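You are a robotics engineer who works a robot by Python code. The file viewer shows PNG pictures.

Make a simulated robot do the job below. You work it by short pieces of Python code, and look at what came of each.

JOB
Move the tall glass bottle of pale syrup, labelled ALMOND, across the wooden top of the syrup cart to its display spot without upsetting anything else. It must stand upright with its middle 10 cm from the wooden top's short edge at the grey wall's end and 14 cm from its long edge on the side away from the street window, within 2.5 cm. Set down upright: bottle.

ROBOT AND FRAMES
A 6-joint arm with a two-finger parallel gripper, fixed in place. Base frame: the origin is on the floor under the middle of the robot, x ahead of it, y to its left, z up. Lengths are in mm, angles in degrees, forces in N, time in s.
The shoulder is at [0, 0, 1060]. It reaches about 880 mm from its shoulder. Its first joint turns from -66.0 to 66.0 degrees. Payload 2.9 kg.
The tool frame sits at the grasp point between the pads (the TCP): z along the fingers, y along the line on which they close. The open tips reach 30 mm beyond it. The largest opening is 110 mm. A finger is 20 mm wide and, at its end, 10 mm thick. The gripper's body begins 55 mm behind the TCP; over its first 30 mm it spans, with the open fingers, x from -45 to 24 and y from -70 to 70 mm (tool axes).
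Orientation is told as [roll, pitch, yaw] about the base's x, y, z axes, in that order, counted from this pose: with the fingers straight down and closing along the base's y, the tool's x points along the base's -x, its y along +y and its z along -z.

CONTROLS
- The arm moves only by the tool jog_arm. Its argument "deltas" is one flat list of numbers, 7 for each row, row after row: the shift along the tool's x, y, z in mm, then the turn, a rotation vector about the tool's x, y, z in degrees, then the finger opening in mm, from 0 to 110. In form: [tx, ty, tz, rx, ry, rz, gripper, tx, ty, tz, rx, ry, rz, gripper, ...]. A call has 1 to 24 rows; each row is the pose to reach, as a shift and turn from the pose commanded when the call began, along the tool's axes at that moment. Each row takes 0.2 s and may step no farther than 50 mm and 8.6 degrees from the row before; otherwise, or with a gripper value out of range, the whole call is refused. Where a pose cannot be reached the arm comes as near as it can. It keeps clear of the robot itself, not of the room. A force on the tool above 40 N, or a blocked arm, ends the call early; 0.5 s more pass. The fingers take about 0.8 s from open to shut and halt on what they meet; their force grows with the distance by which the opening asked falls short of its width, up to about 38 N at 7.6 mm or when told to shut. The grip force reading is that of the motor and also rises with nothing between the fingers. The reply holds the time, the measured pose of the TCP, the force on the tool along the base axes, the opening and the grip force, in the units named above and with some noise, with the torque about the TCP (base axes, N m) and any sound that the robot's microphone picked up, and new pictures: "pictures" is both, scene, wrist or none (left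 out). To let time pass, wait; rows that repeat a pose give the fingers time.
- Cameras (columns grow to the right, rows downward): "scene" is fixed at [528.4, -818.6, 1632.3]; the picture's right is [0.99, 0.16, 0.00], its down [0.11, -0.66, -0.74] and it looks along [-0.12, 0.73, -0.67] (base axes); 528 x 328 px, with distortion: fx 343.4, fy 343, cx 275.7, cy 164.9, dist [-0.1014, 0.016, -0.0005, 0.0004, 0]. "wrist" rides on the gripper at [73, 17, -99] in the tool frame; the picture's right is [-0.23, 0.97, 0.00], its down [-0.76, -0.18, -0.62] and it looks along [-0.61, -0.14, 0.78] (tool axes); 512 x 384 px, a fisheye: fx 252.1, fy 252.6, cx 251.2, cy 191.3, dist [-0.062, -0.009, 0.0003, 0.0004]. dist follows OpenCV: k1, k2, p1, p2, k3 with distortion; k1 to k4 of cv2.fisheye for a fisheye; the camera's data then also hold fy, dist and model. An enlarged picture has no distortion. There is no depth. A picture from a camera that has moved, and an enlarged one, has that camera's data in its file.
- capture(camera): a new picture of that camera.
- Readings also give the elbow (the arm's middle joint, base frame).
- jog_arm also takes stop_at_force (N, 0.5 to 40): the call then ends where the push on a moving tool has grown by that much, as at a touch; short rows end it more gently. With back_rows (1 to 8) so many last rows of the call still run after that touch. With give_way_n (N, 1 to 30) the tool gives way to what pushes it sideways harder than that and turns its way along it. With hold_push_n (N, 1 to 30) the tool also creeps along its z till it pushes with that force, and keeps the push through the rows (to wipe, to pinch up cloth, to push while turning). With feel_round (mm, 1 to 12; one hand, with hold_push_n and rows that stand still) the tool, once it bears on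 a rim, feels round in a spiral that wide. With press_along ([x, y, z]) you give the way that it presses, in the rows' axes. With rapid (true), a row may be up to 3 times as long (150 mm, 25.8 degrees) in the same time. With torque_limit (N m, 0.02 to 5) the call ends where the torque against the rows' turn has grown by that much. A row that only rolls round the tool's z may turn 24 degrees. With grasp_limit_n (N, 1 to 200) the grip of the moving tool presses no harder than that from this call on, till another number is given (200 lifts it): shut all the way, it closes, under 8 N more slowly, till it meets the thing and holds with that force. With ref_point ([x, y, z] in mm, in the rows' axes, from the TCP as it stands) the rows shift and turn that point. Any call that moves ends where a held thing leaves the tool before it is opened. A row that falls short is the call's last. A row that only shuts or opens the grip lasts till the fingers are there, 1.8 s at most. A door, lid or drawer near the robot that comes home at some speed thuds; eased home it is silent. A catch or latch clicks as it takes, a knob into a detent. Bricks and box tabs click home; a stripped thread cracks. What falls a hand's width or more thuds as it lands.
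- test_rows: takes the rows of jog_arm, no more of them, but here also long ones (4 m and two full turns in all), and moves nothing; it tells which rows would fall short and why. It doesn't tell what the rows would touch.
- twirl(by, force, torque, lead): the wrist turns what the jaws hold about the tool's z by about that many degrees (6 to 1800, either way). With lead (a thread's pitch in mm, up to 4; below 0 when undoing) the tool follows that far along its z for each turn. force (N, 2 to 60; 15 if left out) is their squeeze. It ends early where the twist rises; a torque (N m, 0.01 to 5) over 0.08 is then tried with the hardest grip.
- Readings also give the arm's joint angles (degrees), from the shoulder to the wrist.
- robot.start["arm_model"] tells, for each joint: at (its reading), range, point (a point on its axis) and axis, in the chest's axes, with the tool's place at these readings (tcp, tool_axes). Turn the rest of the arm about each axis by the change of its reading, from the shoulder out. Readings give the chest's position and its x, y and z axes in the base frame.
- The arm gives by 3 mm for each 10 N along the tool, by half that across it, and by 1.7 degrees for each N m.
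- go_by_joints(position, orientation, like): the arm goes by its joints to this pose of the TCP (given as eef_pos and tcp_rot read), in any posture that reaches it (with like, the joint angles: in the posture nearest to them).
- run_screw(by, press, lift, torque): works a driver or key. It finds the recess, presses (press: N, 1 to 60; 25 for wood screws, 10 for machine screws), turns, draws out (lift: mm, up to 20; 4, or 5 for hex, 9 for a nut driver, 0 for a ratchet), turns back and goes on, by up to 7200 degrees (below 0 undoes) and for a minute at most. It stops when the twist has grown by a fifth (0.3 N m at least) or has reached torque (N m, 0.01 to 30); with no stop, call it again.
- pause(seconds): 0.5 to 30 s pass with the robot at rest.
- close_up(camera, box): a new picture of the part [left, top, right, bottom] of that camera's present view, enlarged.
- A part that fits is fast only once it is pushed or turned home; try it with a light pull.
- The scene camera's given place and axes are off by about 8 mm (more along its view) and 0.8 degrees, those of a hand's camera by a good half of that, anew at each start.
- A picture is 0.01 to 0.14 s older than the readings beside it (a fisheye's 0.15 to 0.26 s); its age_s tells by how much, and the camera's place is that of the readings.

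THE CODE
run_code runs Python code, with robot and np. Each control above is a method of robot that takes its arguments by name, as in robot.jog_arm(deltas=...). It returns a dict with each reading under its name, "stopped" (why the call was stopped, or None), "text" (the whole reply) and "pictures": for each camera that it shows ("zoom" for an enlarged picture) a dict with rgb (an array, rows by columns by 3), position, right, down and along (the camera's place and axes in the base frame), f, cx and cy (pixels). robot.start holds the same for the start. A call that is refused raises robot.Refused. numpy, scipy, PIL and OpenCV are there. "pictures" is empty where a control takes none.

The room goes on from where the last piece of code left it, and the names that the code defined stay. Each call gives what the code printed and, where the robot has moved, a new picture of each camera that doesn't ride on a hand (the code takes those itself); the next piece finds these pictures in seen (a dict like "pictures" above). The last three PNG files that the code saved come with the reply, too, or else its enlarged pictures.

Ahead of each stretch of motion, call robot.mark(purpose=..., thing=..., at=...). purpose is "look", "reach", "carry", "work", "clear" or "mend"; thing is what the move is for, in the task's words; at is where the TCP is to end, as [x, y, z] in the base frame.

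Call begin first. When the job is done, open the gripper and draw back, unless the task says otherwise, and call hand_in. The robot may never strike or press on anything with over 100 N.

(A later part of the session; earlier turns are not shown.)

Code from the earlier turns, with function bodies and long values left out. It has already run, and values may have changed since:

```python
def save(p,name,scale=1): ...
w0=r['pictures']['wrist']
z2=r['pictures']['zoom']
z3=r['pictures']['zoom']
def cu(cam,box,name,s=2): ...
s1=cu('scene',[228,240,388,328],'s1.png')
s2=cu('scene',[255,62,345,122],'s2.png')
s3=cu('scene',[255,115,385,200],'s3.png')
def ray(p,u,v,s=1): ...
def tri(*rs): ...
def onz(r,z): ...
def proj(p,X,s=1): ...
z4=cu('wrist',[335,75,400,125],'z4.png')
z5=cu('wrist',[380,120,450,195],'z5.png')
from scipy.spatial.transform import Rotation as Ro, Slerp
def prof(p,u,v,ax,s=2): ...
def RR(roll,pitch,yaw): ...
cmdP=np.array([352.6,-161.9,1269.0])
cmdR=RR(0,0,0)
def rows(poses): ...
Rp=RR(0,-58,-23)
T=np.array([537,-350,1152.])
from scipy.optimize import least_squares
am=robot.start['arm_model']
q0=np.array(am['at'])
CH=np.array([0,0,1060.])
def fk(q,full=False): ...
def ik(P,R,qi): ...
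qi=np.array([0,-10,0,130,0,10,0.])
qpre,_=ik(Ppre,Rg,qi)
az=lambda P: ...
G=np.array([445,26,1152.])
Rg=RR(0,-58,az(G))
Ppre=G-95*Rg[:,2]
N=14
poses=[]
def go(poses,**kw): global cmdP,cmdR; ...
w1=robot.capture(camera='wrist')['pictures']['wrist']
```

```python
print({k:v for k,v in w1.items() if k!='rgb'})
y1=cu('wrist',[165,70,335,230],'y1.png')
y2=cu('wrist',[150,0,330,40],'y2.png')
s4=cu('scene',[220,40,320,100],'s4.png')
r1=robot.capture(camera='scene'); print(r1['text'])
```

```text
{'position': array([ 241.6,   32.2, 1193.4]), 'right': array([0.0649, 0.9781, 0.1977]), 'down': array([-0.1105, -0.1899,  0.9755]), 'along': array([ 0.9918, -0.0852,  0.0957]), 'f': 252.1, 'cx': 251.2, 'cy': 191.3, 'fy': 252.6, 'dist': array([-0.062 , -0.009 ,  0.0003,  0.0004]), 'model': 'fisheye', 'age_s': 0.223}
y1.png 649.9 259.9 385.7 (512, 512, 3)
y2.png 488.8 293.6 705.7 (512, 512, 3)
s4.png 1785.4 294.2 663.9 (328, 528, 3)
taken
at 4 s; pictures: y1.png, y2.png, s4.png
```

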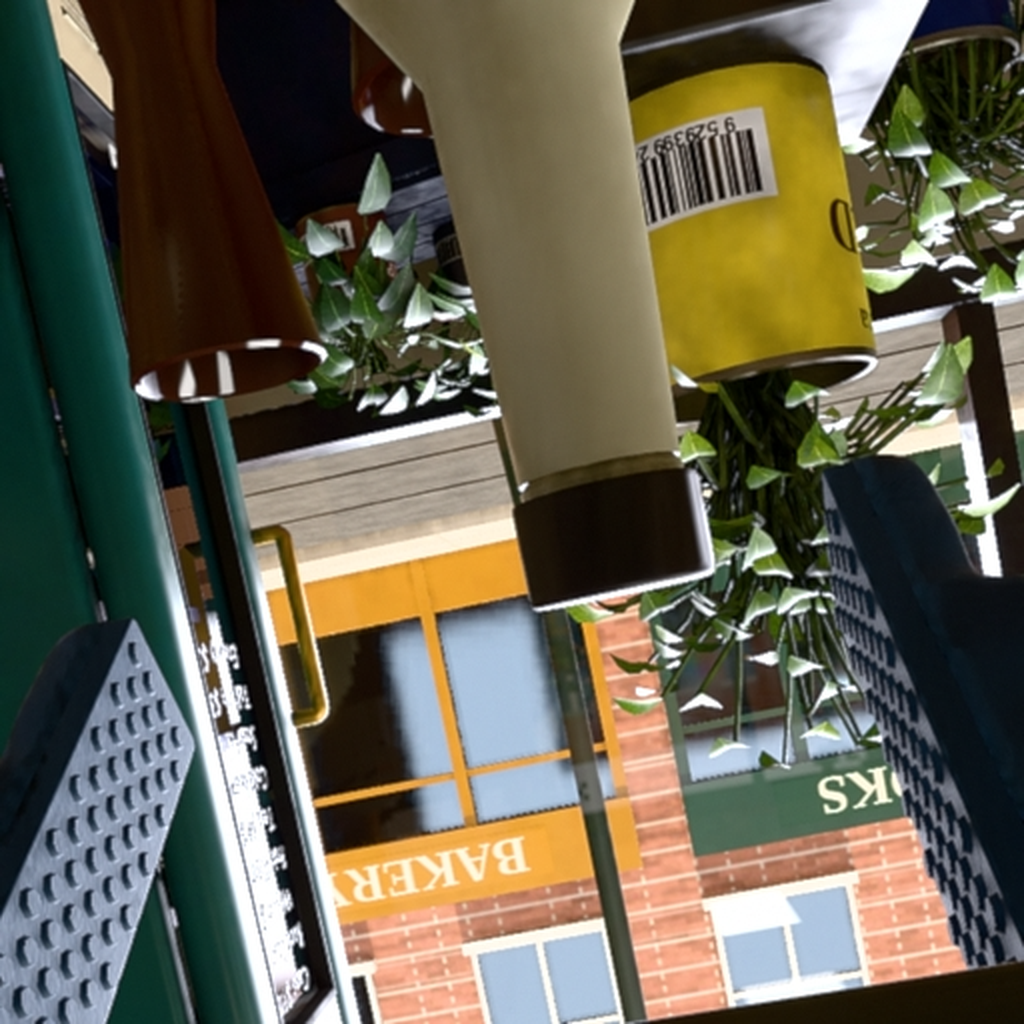

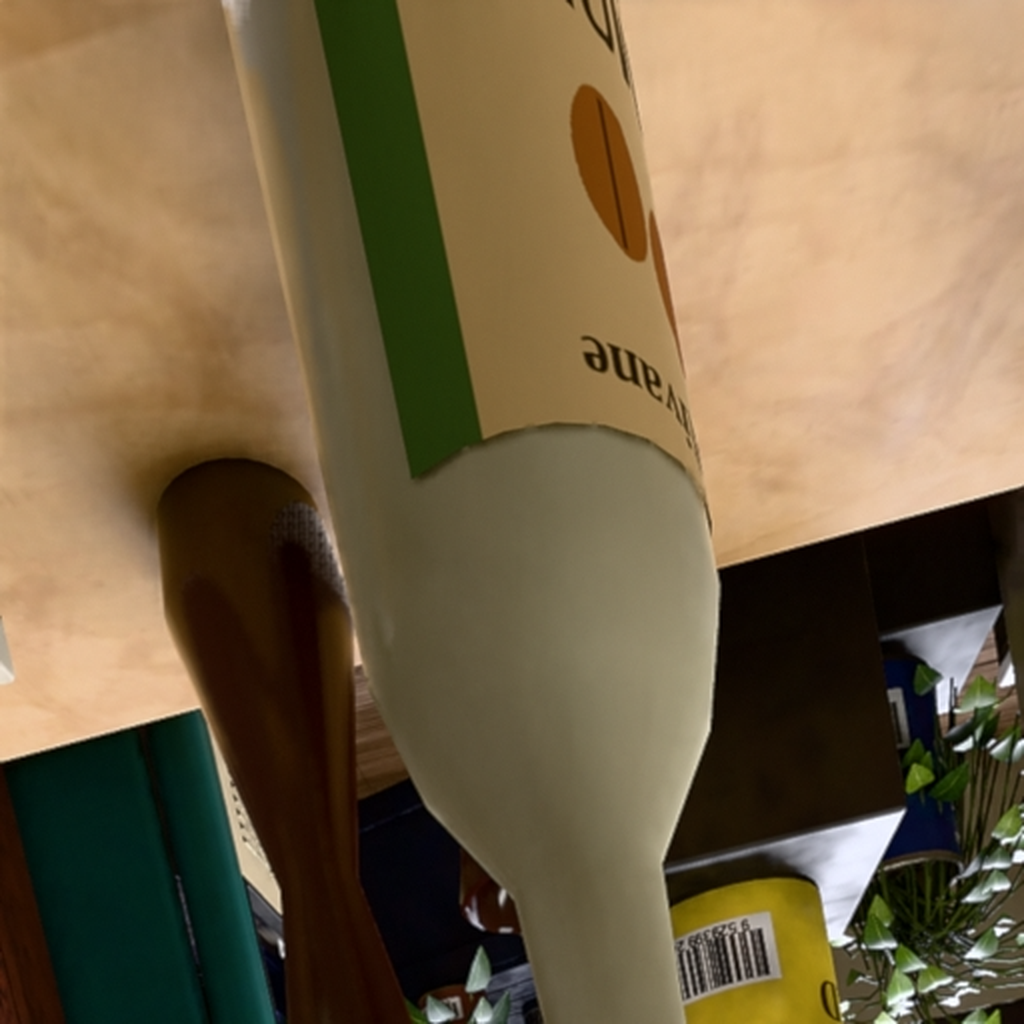

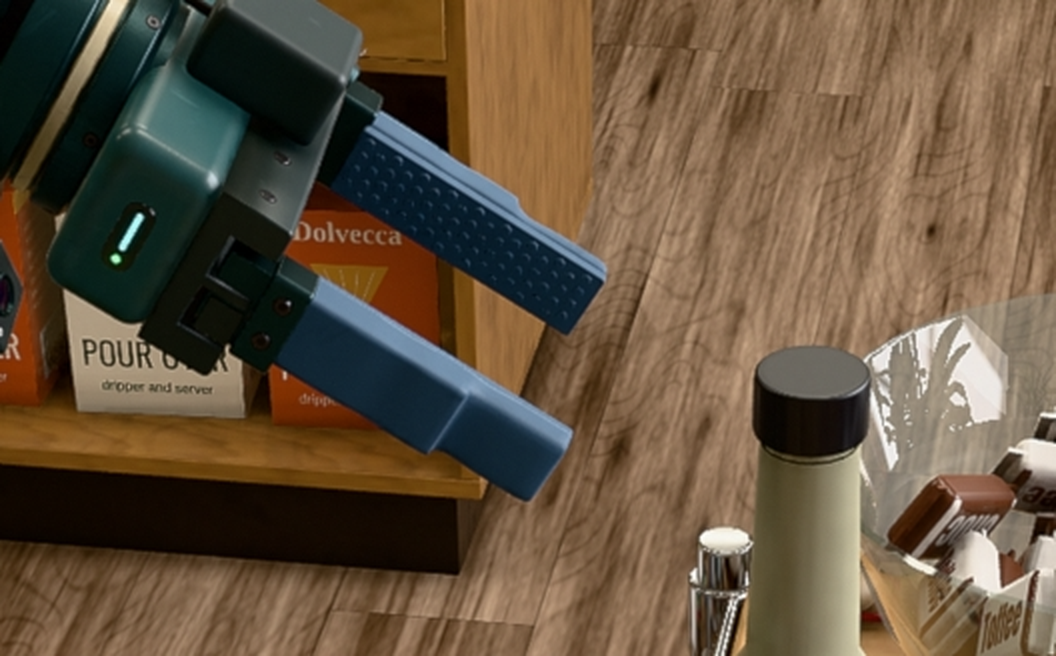

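```python
P0=np.array([352.3,-162.5,1269.1]); Rt0=RR(0,0,0)
P1=np.array([365.0,22.2,1202.3]); Rt1=RR(0.3,-57.8,3.0)
def camR(p): return np.stack([p['right'],p['down'],p['along']],1)
Ct=Rt0.T@camR(w0); print(Rt0.T@(w0['position']-P0), Rt1.T@(w1['position']-P1)); print(Ct.round(3),(Rt1.T@camR(w1)).round(3))
print('cap ww',tri(ray(z5,660,753,2),ray(y1,624,589,2)),'ws',tri(ray(s2,495,134,2),ray(y1,624,589,2)))
known=[(y1,(133,620),P1+Rt1@[10,-40,30]),(y1,(195,745),P1+Rt1@[-10,-40,30]),(y1,(823,470),P1+Rt1@[10,40,30]),
       (z3,(521,601),P0+Rt0@[10,-55,30]),(z3,(577,703),P0+Rt0@[-10,-55,30]),
       (s4,(606,279),P1+Rt1@[-10,40,30]),(s4,(568,335),P1+Rt1@[10,40,30]),(s4,(528,502),P1+Rt1@[10,-50,30]),(s4,(573,428),P1+Rt1@[-10,-40,30])]
for p,uv,X in known: print(uv,proj(p,X,2).round())
obs={'cap':[(s2,(495,134)),(z5,(660,753)),(y1,(624,589))],
 'A':[(s1,(105,347)),(z3,(325,393))],'B':[(s1,(908,468)),(z3,(585,822))],
 'pA':[(s1,(53,386)),(z3,(277,364))],'pB':[(s1,(953,524)),(z3,(574,837))],'pC':[(s2,(404,305)),(z2,(808,574))],
 'b1':[(s3,(256,306)),(z2,(131,857))],'b2':[(s3,(411,329)),(z2,(132,922))],'b3':[(s3,(383,436)),(z2,(68,929))],'b4':[(s3,(220,409)),(z2,(58,869))],
 'vase':[(s3,(720,60)),(y1,(230,370))]}
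names=list(obs)
def isS(p): return abs(p['position'][1]+818.6)<1
def corr(p,x):
    e=x[:6] if isS(p) else x[6:12]
    C=camR(p); C2=C@Ro.from_rotvec(e[3:],degrees=True).as_matrix()
    q=dict(p); q['position']=p['position']+C@e[:3]; q['right'],q['down'],q['along']=C2.T; return q
def res(x):
    o=list(x[:3]/[6,6,10])+list(x[3:6]/.6)+list(x[6:9]/3.5)+list(x[9:12]/.35)
    X=dict(zip(names,x[12:].reshape(-1,3)))
    def e(p,uv,Y,sig):
        c,d=ray(corr(p,x),*uv,2); return list(np.cross(Y-c,d)/sig)
    for p,uv,Y in known: o+=e(p,uv,Y,1.2 if isS(p) else .8)
    for n in names:
        for p,uv in obs[n]: o+=e(p,uv,X[n],.7 if isS(p) else .5+.002*np.linalg.norm(X[n]-p['position']))
    o+=[(X['A'][2]-X['B'][2])/.7,(X['pA'][2]-X['pB'][2])/.7,(X['pA'][2]-X['pC'][2])/.7]
    return np.array(o)
x0=np.r_[np.zeros(12),np.concatenate([tri(*[ray(p,*uv,2) for p,uv in obs[n]])[0] for n in names])]
sol=least_squares(res,x0); xs=sol.x; print(sol.cost,xs[:12].round(2))
X=dict(zip(names,xs[12:].reshape(-1,3)))
for n in names: print(n,X[n].round(1))
```

```text
[ 73.5  18.  -98.1] [ 72.91904816  16.96316733 -99.00420885]
[[-0.227 -0.762 -0.607]
 [ 0.974 -0.177 -0.142]
 [ 0.001 -0.623  0.782]] [[-0.229 -0.761 -0.606]
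 [ 0.973 -0.181 -0.141]
 [-0.002 -0.623  0.783]]
cap ww (array([ 452.3,   34.1, 1186. ]), [3.0, 3.0]) ws (array([ 447.3,   37.8, 1191.3]), [3.6, 3.6])
(133, 620) [[155. 576.]]
(195, 745) [[221. 716.]]
(823, 470) [[870. 422.]]
(521, 601) [[528. 573.]]
(577, 703) [[589. 685.]]
(606, 279) [[623. 314.]]
(568, 335) [[583. 370.]]
(528, 502) [[545. 537.]]
(573, 428) [[591. 460.]]
9.528532060898332 [ 3.36  0.64 -1.82 -0.5   0.02  0.1   3.19 -2.98 -6.13  0.07  0.22  0.35]
cap [ 451.6   41.3 1184.4]
A [ 397.  -453.2  896.7]
B [ 676.9 -452.6  896.8]
pA [ 381.4 -468.5  892.9]
pB [ 691.8 -467.7  892.9]
pC [380.3 454.1 892.9]
b1 [438.9 -86.8 997.3]
b2 [497.5 -92.6 999.4]
b3 [ 493.  -149.6  997.8]
b4 [ 434.4 -147.3  999.8]
vase [ 595.6  -49.  1100.4]
at 4 s; pictures: none, as the robot has not moved
```

```python
s5=cu('scene',[150,235,250,320],'s5.png')
y3=cu('wrist',[30,10,150,115],'y3.png')
s6=cu('scene',[115,110,205,175],'s6.png')
```

```text
s5.png 1245.6 547.2 -255.9 (328, 528, 3)
y3.png 283.2 607.3 607.3 (512, 512, 3)
s6.png 1690.2 844.8 277.2 (328, 528, 3)
at 4 s; pictures: s5.png, y3.png, s6.png
```

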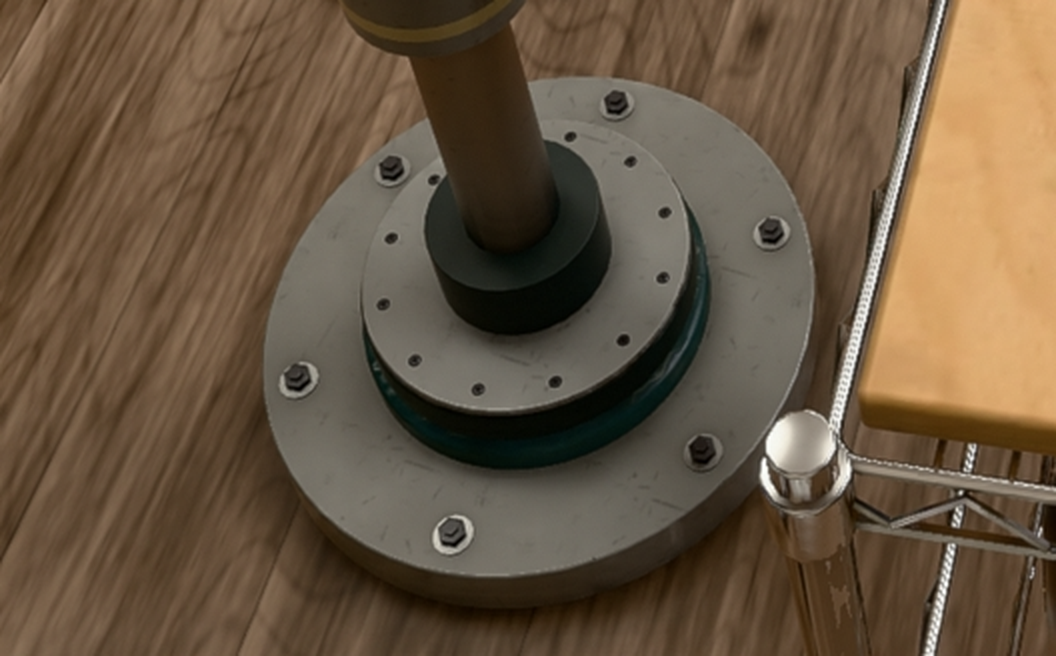

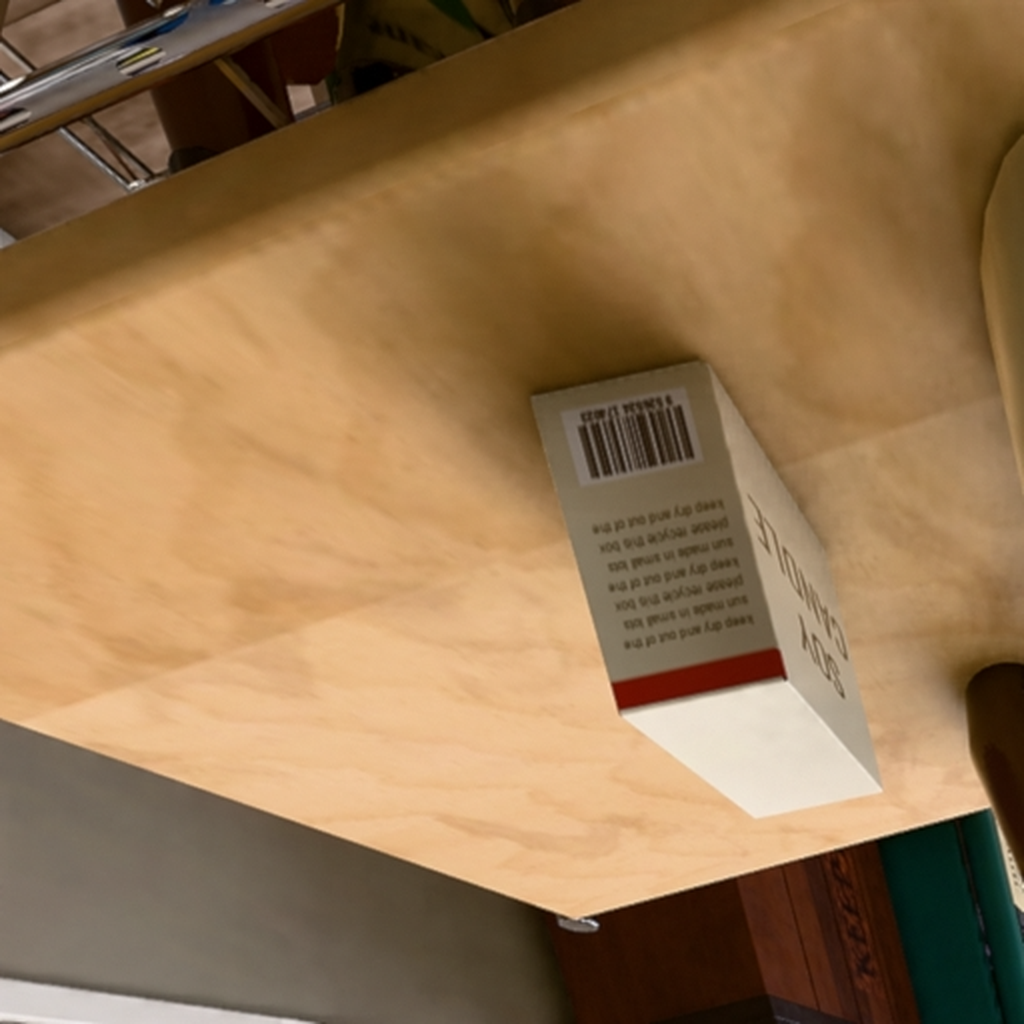

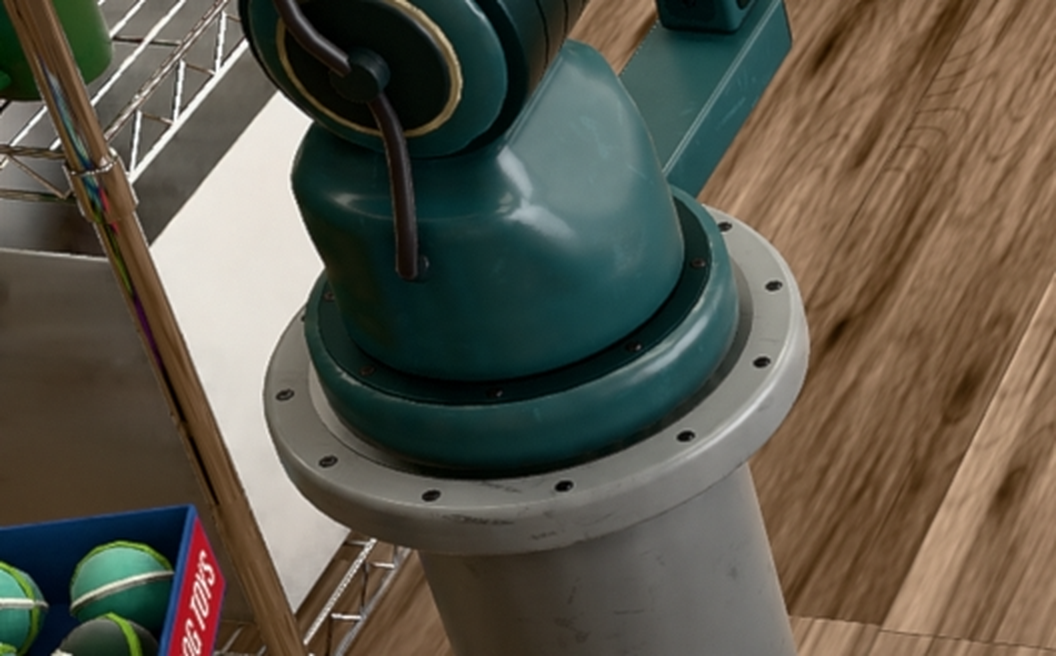

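```python
obs['b1'].append((y3,(786,680)));obs['b2'].append((y3,(882,792)));obs['b3'].append((y3,(757,818)));obs['b4'].append((y3,(619,712)))
obs['B'].append((y3,(574,919)))
obs['b4low']=[(s3,(218,597)),(y3,(531,396)),(z2,(55,830))]
obs['b1low']=[(y3,(706,361)),(z2,(113,820))]
obs['lab']=[(z4,(569,667)),(y2,(414,479))]
obs['lab2']=[(z4,(679,613)),(y2,(482,439))]
names=list(obs)
P0=(w0['position']-Rt0@[73,17,-99]+P0)/2
known[3]=(z3,(521,601),P0+Rt0@[10,-55,30]);known[4]=(z3,(577,703),P0+Rt0@[-10,-55,30])
ring1=[(s5,(771,234),0),(s5,(616,105),1),(s5,(392,171),2),(s5,(298,380),3),(s5,(453,535),4),(s5,(703,453),5),(z2,(155,395),1),(z2,(116,520),0),(z2,(35,544),5)]
ring2=[(s6,uv,i) for i,uv in enumerate([(285,395),(328,461),(431,496),(564,486),(686,436),(762,362),(774,286),(724,227)])]
print([onz(ray(corr(p,xs),*uv,2),50) for p,uv,i in ring1]); print([onz(ray(corr(p,xs),*uv,2),920) for p,uv,i in ring2])
def res2(x):
    o=list(res(x[:-6])); X=dict(zip(names,x[12:-6].reshape(-1,3)))
    for ring,(rr,zz,a0),st in((ring1,x[-6:-3],60),(ring2,x[-3:],30)):
        for p,uv,i in ring:
            a=np.radians(a0+st*i); Y=np.array([rr*np.cos(a),rr*np.sin(a),zz]); c,d=ray(corr(p,x),*uv,2)
            o+=list(np.cross(Y-c,d)/(1.5 if isS(p) else 4))
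    o+=[(X['b4low'][2]-X['A'][2]),(X['b1low'][2]-X['A'][2])]+list(X['b4low'][:2]-X['b4'][:2])+list(X['b1low'][:2]-X['b1'][:2])
    return np.array(o)
x0=np.r_[xs[:12],np.concatenate([tri(*[ray(corr(p,xs),*uv,2) for p,uv in obs[n]])[0] for n in names]),170,50,50,85,920,-140]
sol=least_squares(res2,x0,loss='soft_l1'); xs2=sol.x; print(sol.cost,xs2[:12].round(2),xs2[-6:].round(1))
X=dict(zip(names,xs2[12:-6].reshape(-1,3)))
for n in names: print(n,X[n].round(1),tri(*[ray(corr(p,xs2),*uv,2) for p,uv in obs[n]]))
for p,uv,Y in known: print(uv,proj(corr(p,xs2),Y,2).round())
```

```text
[array([152.2,  77.9,  50. ]), array([ 11.6, 163.3,  50. ]), array([-132. ,   83.7,   50. ]), array([-135.9,  -80.3,   50. ]), array([   4.8, -165.5,   50. ]), array([148.9, -86.4,  50. ]), array([ 10.4, 167.1,  50. ]), array([151.7,  81.6,  50. ]), array([148.3, -83.4,  50. ])]
[array([-63.1, -47.2, 920. ]), array([-34.1, -76.2, 920. ]), array([  6.1, -87. , 920. ]), array([ 46. , -75.7, 920. ]), array([ 75.3, -46.1, 920. ]), array([ 86. ,  -5.8, 920. ]), array([ 75.3,  34.1, 920. ]), array([ 46. ,  63.3, 920. ])]
11.917846693001794 [ 4.7  -0.59 -2.95 -0.58 -0.14  0.37  4.95 -2.67 -8.48  0.21 -0.09  0.28] [ 165.2   45.    28.6   81.   916.3 -150.1]
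cap [ 451.5   42.4 1183.9] (array([ 451.3,   42.4, 1184.1]), [0.7, 0.4, 0.6])
A [ 395.  -454.7  898.8] (array([ 395. , -454. ,  897.4]), [0.4, 0.4])
B [ 674.6 -454.9  898.7] (array([ 674.6, -454.8,  898.3]), [0.1, 0.2, 0.4])
pA [ 379.2 -469.5  893.9] (array([ 379.2, -469.5,  893.9]), [0.0, 0.0])
pB [ 689.7 -469.7  893.9] (array([ 689.4, -469.9,  894.2]), [0.3, 0.3])
pC [379.5 450.9 893.8] (array([379.2, 453. , 892.2]), [0.4, 0.4])
b1 [437.9 -87.4 997.9] (array([437.5, -87.4, 997.9]), [0.6, 1.2, 0.9])
b2 [496.4 -92.6 998.8] (array([496.5, -92.6, 998.9]), [0.3, 0.3, 0.1])
b3 [ 492.  -150.2  997.9] (array([ 491.8, -150.1,  998. ]), [0.3, 0.7, 0.6])
b4 [ 433.  -145.8  998.2] (array([ 433. , -146.7,  998.1]), [1.0, 1.5, 0.8])
vase [ 595.2  -49.3 1099.4] (array([ 595.2,  -49.2, 1099.5]), [0.3, 0.3])
b4low [ 432.9 -145.4  899.4] (array([ 432.9, -145.4,  899.7]), [0.2, 0.3, 0.4])
b1low [438.  -87.4 898.9] (array([437.7, -87.3, 899.3]), [0.7, 0.7])
lab [ 418.6   25.6 1041.5] (array([ 418.6,   25.5, 1041.5]), [0.3, 0.3])
lab2 [ 414.4   38.6 1041.9] (array([ 414.4,   38.5, 1041.8]), [0.2, 0.2])
(133, 620) [[136. 616.]]
(195, 745) [[199. 745.]]
(823, 470) [[805. 470.]]
(521, 601) [[521. 601.]]
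(577, 703) [[580. 705.]]
(606, 279) [[607. 280.]]
(568, 335) [[568. 337.]]
(528, 502) [[530. 505.]]
(573, 428) [[575. 427.]]
at 4 s; pictures: none, as the robot has not moved
```

```python
G=np.array([451.4,42,1145.]); Rg=RR(0,-58,az(G))
N=7; poses=[]
for k in range(1,N+1):
    s=(1-np.cos(np.pi*k/N))/2; sl=1-(1-s)**2
    a=az(cmdP)+sl*(az(G)-az(cmdP)); rad=np.hypot(*cmdP[:2])*(1-s)+s*np.hypot(*G[:2])
    P=np.array([rad*np.cos(np.radians(a)),rad*np.sin(np.radians(a)),cmdP[2]+s*(G[2]-cmdP[2])])
    poses.append((P,RR(0,-58,a),[80,80,80,76,70,64,58][k-1]))
print(robot.test_rows(deltas=rows(poses))['text'])
robot.mark(purpose='reach',thing='ALMOND syrup bottle',at=[float(x) for x in G])
r=go(poses,pictures='none')
w2=robot.capture(camera='wrist')['pictures']['wrist']; save(w2,'w2.png',2)
s7=cu('scene',[240,50,350,125],'s7.png')
y4=cu('wrist',[170,110,340,280],'y4.png')
```

```text
every row is in reach
t: 5.5
eef_pos: [451.7, 40.9, 1144.7]
tcp_rot: [0.4, -58.0, 4.7]
force: [0.1, -0.9, 0.3]
moment: [0.0, -0.01, 0.0]
finger_gap: 58.1
grip_force: 0.0
joint angles: [-5.3, -1.0, 0.0, 130.3, 0.1, -7.4, 0.3]
elbow: [21.9, 2.2, 1426.6]
joints allow a turn about the tool's z of: [170.0, -170.0]
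chest position: [0.5, 0.5, 1060.2]
chest axes: [[1.0, 0.0, 0.0], [0.0, 1.0, 0.0], [0.0, 0.0, 1.0]]
s7.png 1468.0 180.0 499.4 (328, 528, 3)
y4.png 685.2 243.1 243.4 (512, 512, 3)
at 6 s; pictures: scene, w2.png, s7.png, y4.png
```

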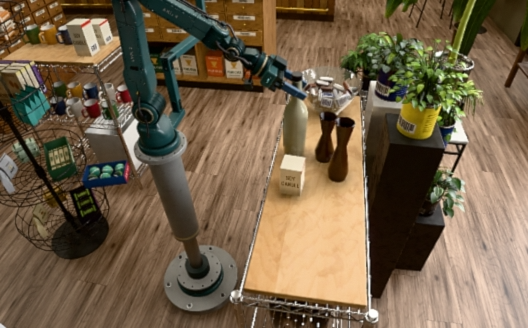

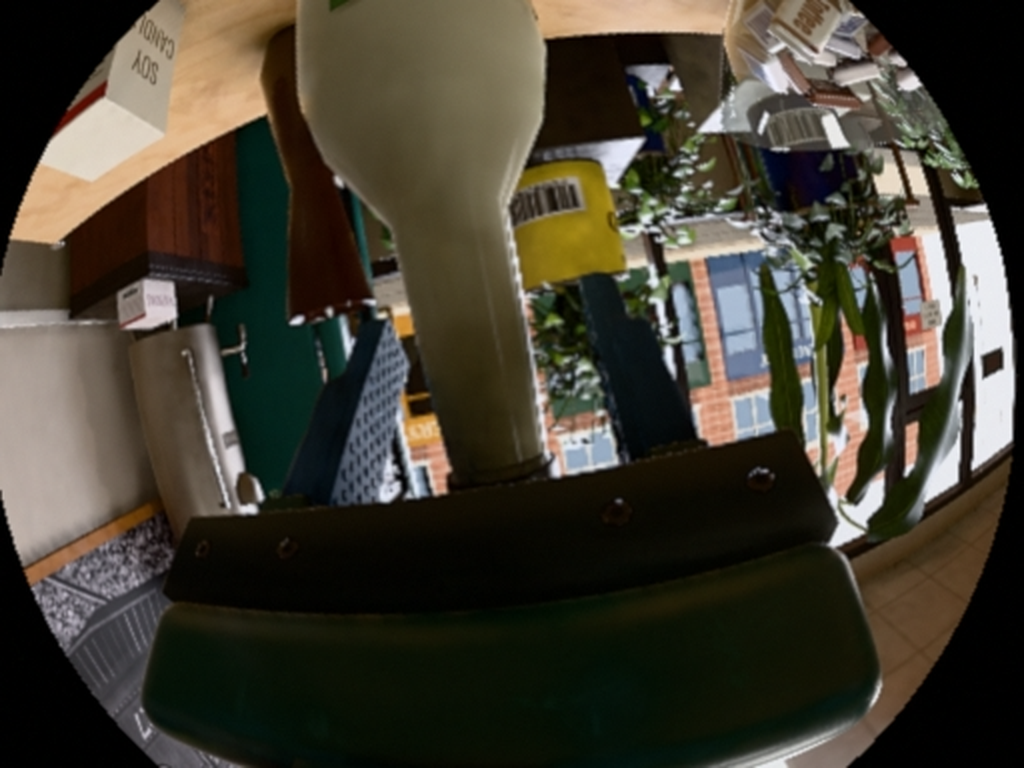

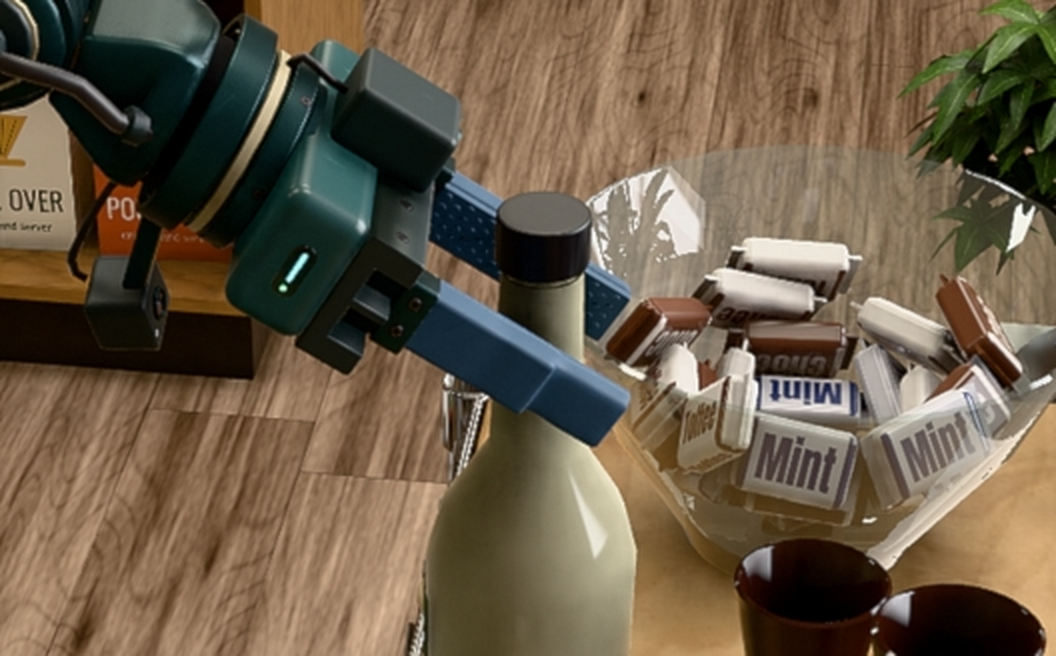

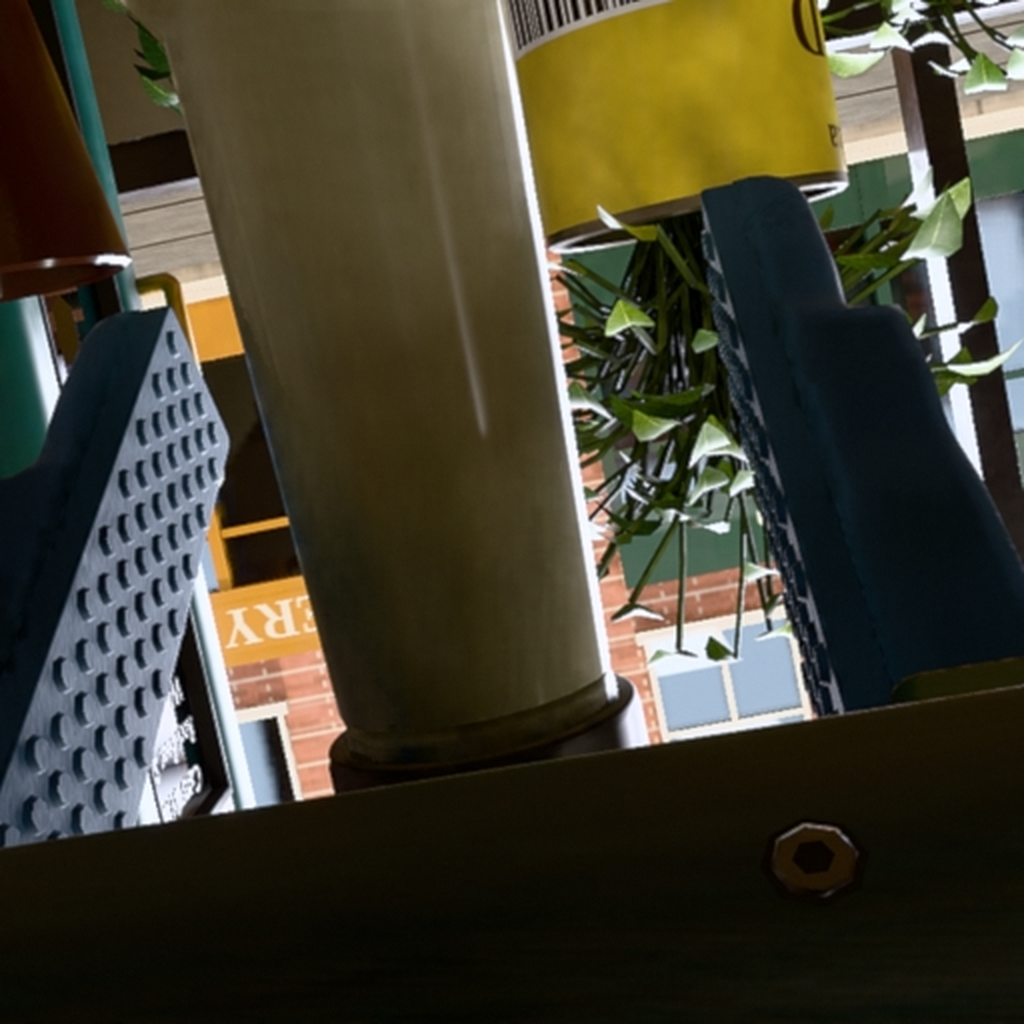

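```python
Pm=np.array(r['eef_pos']); Rm=RR(*r['tcp_rot'])
c=corr(y4,xs2)
pp=proj(c,[Pm,Pm+Rm@[0,-14.5,0],Pm+Rm@[0,14.5,0],Pm+Rm@[10,-29,30],Pm+Rm@[10,29,30]],2); print(pp.round())
v=pp[0,1]; left=np.interp(v+28,[300,520,730],[228,290,345]); right=np.interp(v-28,[250,500,675],[549,588,613])
off=((left+right)/2-pp[0,0])/(pp[2,0]-pp[1,0])*29; print(off,left,right)
if abs(off)<2.5:
    r=go([(cmdP,cmdR,0)],pictures='none')
    s8=cu('scene',[240,50,370,175],'s8.png')
    y5=cu('wrist',[170,110,340,280],'y5.png')
```

```text
[[429. 488.]
 [287. 515.]
 [575. 460.]
 [166. 302.]
 [675. 193.]]
0.6701991524459865 288.872633427191 581.7599480519548
t: 6.3
eef_pos: [451.8, 40.7, 1144.8]
tcp_rot: [0.6, -57.9, 4.7]
force: [-0.4, -0.8, 0.2]
mean force: [0.06, -0.49, 0.14]
moment: [0.09, 0.06, 0.02]
finger_gap: 28.8
grip_force: 38.2
joint angles: [-5.3, -1.0, 0.0, 130.3, 0.0, -7.4, 0.3]
elbow: [21.9, 2.2, 1426.6]
joints allow a turn about the tool's z of: [170.0, -170.0]
chest position: [0.5, 0.5, 1060.2]
chest axes: [[1.0, 0.0, 0.0], [0.0, 1.0, 0.0], [0.0, 0.0, 1.0]]
s8.png 885.1 186.6 302.1 (328, 528, 3)
y5.png 685.2 243.1 243.4 (512, 512, 3)
at 6 s; pictures: scene, s8.png, y5.png
```

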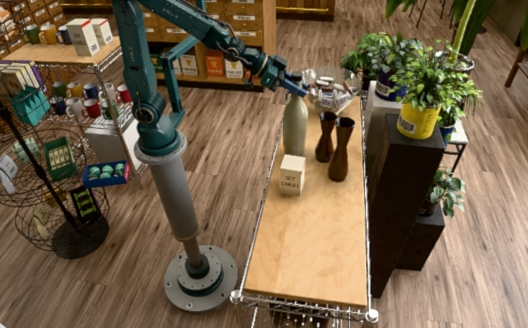

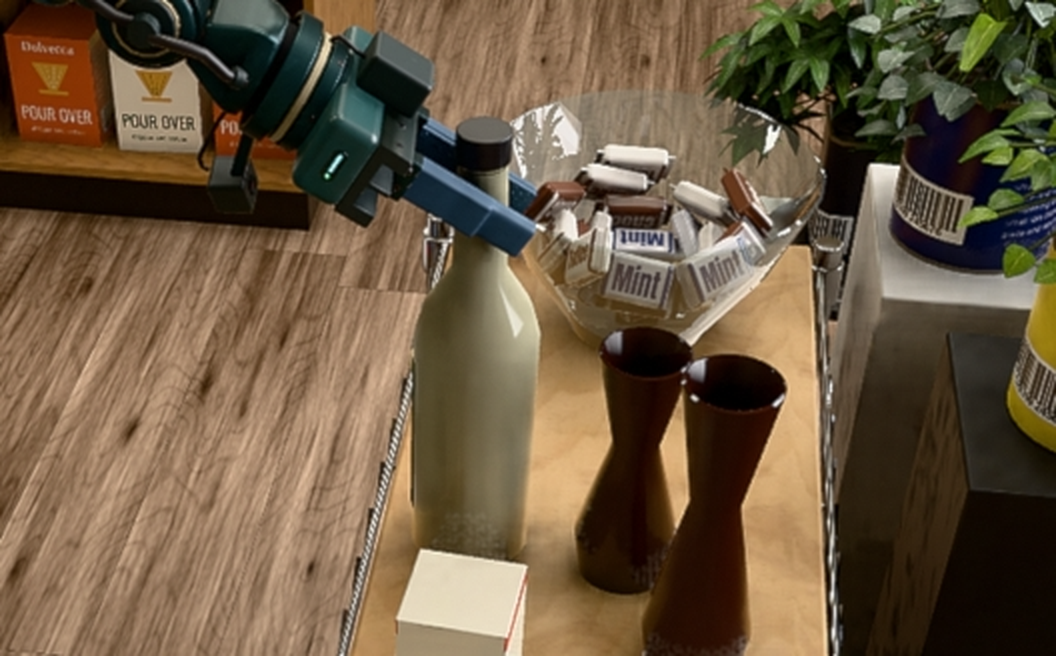

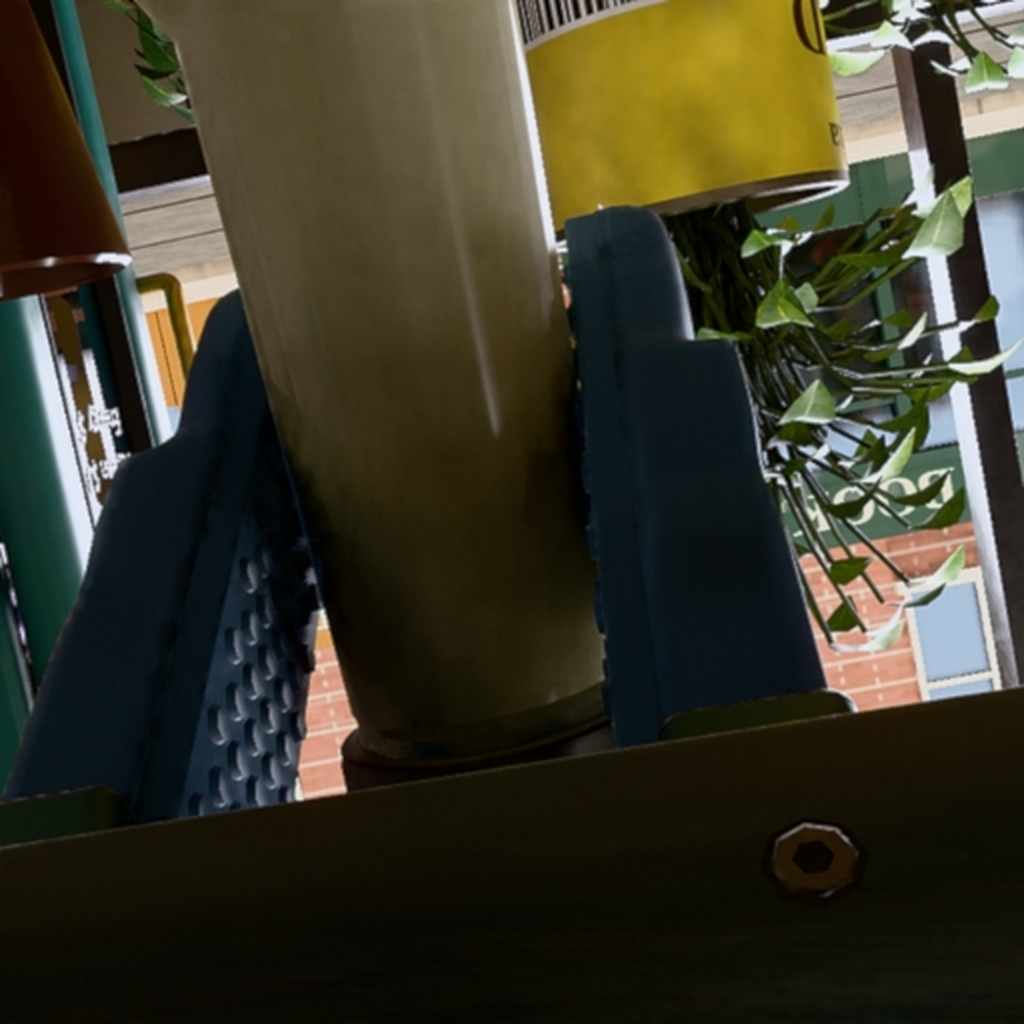

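```python
T=np.array([535.,-354.5,1145.])
robot.mark(purpose='carry',thing='ALMOND syrup bottle',at=[float(x) for x in T])
N=9; poses=[]
for k in range(1,N+1):
    s=(1-np.cos(np.pi*k/N))/2
    poses.append((G+[0,-25*s**3,145*s],Rg,0))
t=robot.test_rows(deltas=rows(poses))['text']; print(t)
if 'every row' in t:
    r=go(poses,pictures='none')
    s9=cu('scene',[220,0,400,200],'s9.png')
    y6=cu('wrist',[170,110,340,280],'y6.png')
    w3=robot.capture(camera='wrist')['pictures']['wrist']; save(w3,'w3.png',2)
```

```text
every row is in reach
t: 8.6
eef_pos: [453.5, 17.5, 1290.2]
tcp_rot: [0.4, -57.9, 4.7]
force: [-0.4, -1.1, -12.2]
moment: [0.0, -0.03, -0.03]
finger_gap: 28.8
grip_force: 38.5
joint angles: [1.0, -9.2, 0.0, 110.0, -5.7, 21.3, -1.0]
elbow: [-30.6, 1.5, 1427.2]
joints allow a turn about the tool's z of: [170.0, -170.0]
chest position: [0.6, 0.5, 1060.2]
chest axes: [[1.0, 0.0, -0.0001], [0.0, 1.0, 0.0], [0.0001, 0.0, 1.0]]
s9.png 545.0 207.1 271.7 (328, 528, 3)
y6.png 685.2 243.1 243.4 (512, 512, 3)
at 9 s; pictures: scene, s9.png, y6.png, w3.png
```

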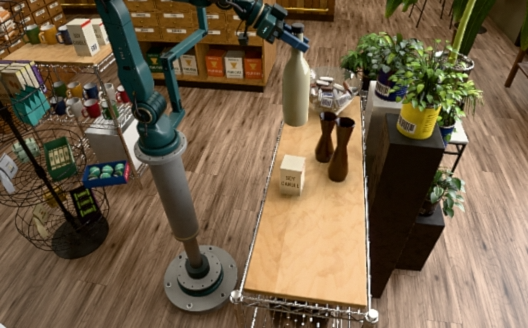

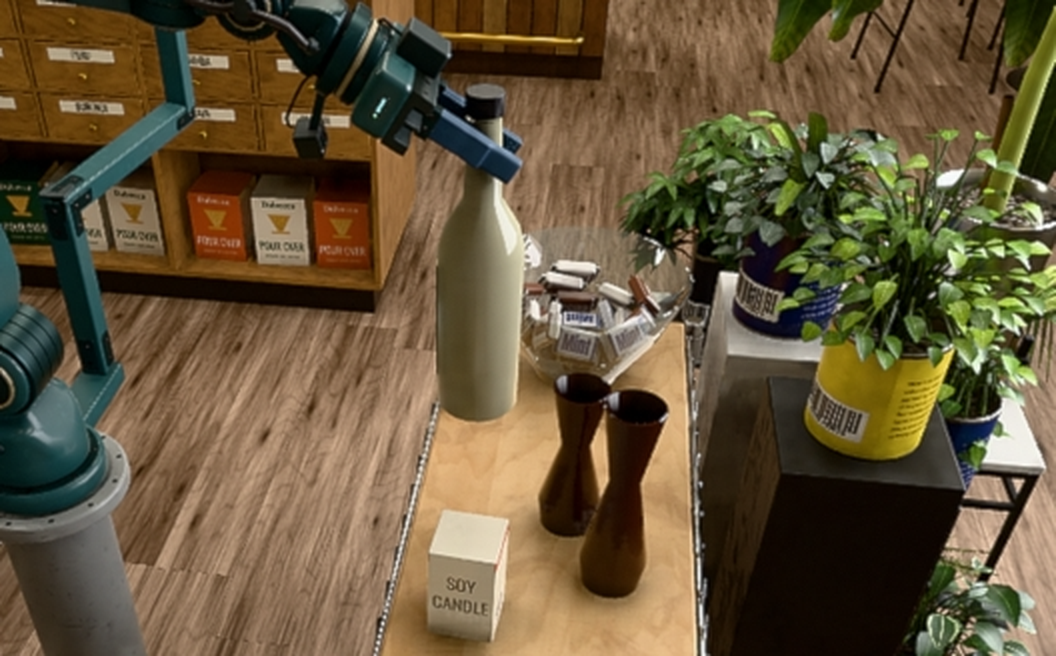

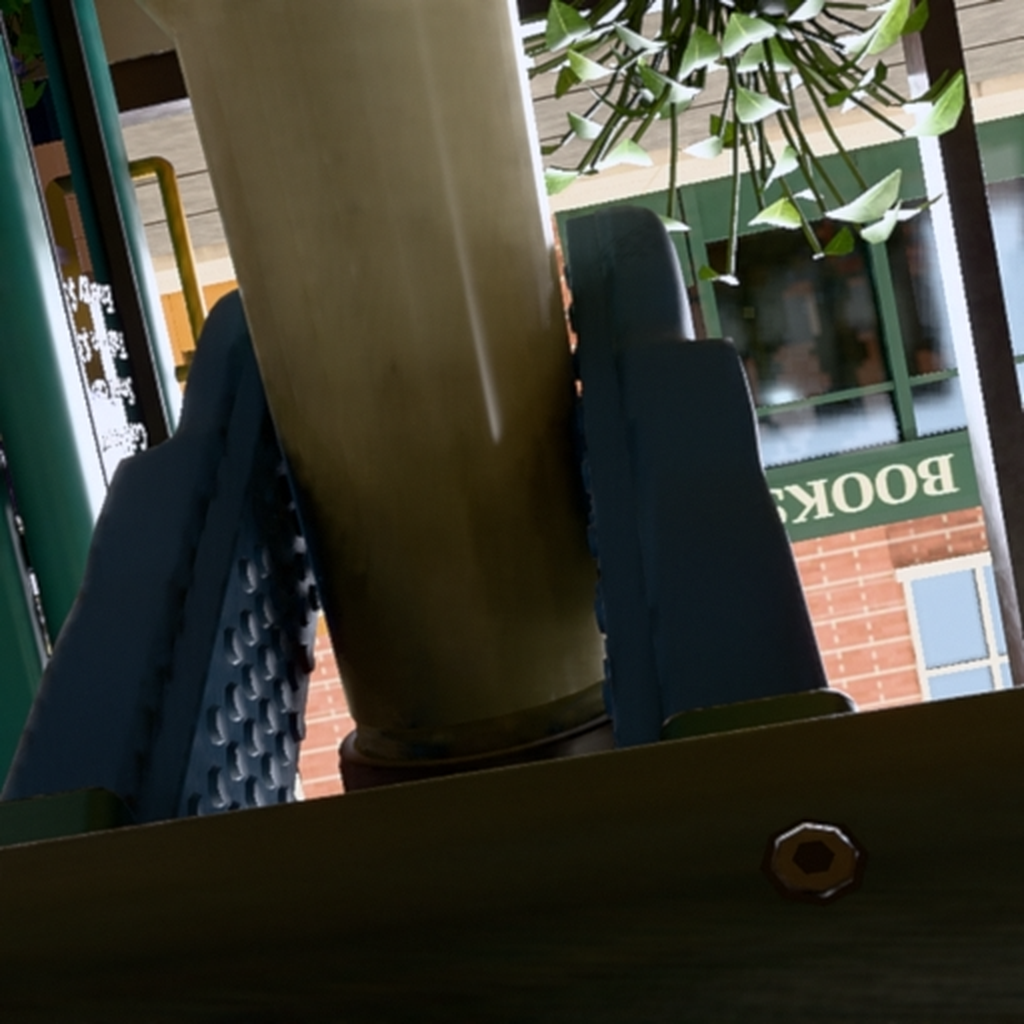

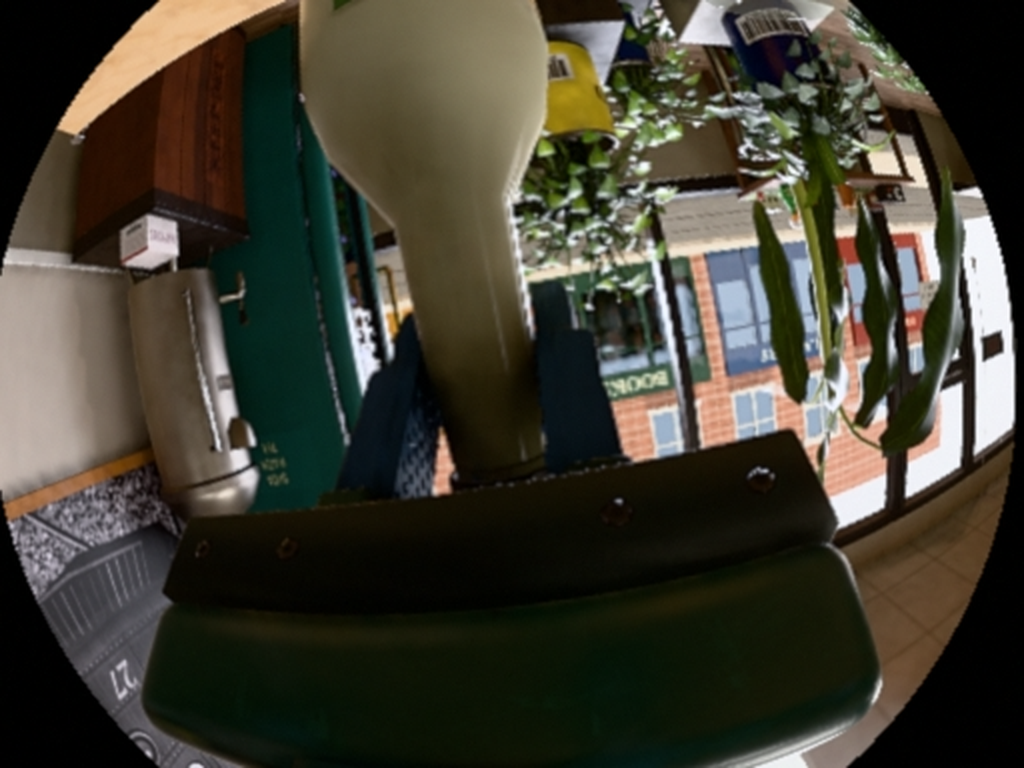

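```python
B=np.array([cmdP,[449,-260,1295],[T[0],T[1],1325],T+[0,0,10]])
u=np.linspace(0,1,400)[:,None]; C=(1-u)**3*B[0]+3*u*(1-u)**2*B[1]+3*u**2*(1-u)*B[2]+u**3*B[3]
L=np.r_[0,np.cumsum(np.linalg.norm(np.diff(C,axis=0),axis=1))]
def clr(P):
    dxy=max(0,np.hypot(max(433-P[0],0,P[0]-497),max(-151-P[1],0,P[1]+87))-37); dz=max(0,P[2]-246-999)
    return np.hypot(dxy,dz), np.hypot(P[0]-595,P[1]+49)-37-32
cl=np.array([clr(P) for P in C]).min(0); print('clearance box, vase',cl)
N=20; poses=[]; ya=az(G)
for k in range(1,N+1):
    s=(1-np.cos(np.pi*k/N))/2
    P=np.array([np.interp(s*L[-1],L,C[:,i]) for i in range(3)])
    f=(P[1]-B[0][1])/(T[1]-B[0][1])
    poses.append((P,RR(0,-58,ya+f*(-22-ya)),0))
t=robot.test_rows(deltas=rows(poses))['text']; print(t)
if 'every row' in t and cl.min()>35:
    r=go(poses,pictures='none')
    s10=cu('scene',[220,130,400,328],'s10.png')
    y7=cu('wrist',[170,110,340,280],'y7.png')
```

```text
clearance box, vase [46.6677693  73.27049565]
every row is in reach
t: 12.9
eef_pos: [533.9, -353.5, 1154.1]
tcp_rot: [-0.3, -58.2, -21.6]
force: [-0.6, 0.3, -13.5]
moment: [0.03, 0.02, 0.0]
finger_gap: 28.8
grip_force: 37.9
joint angles: [39.6, 25.9, 0.0, 91.6, -15.0, 5.3, -8.3]
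elbow: [142.9, -118.5, 1379.3]
joints allow a turn about the tool's z of: [180.0, -160.0]
chest position: [0.7, 0.4, 1060.2]
chest axes: [[1.0, 0.0, -0.0002], [0.0, 1.0, 0.0001], [0.0002, -0.0001, 1.0]]
s10.png 550.2 206.4 56.6 (328, 528, 3)
y7.png 685.2 243.1 243.4 (512, 512, 3)
at 13 s; pictures: scene, s10.png, y7.png
```

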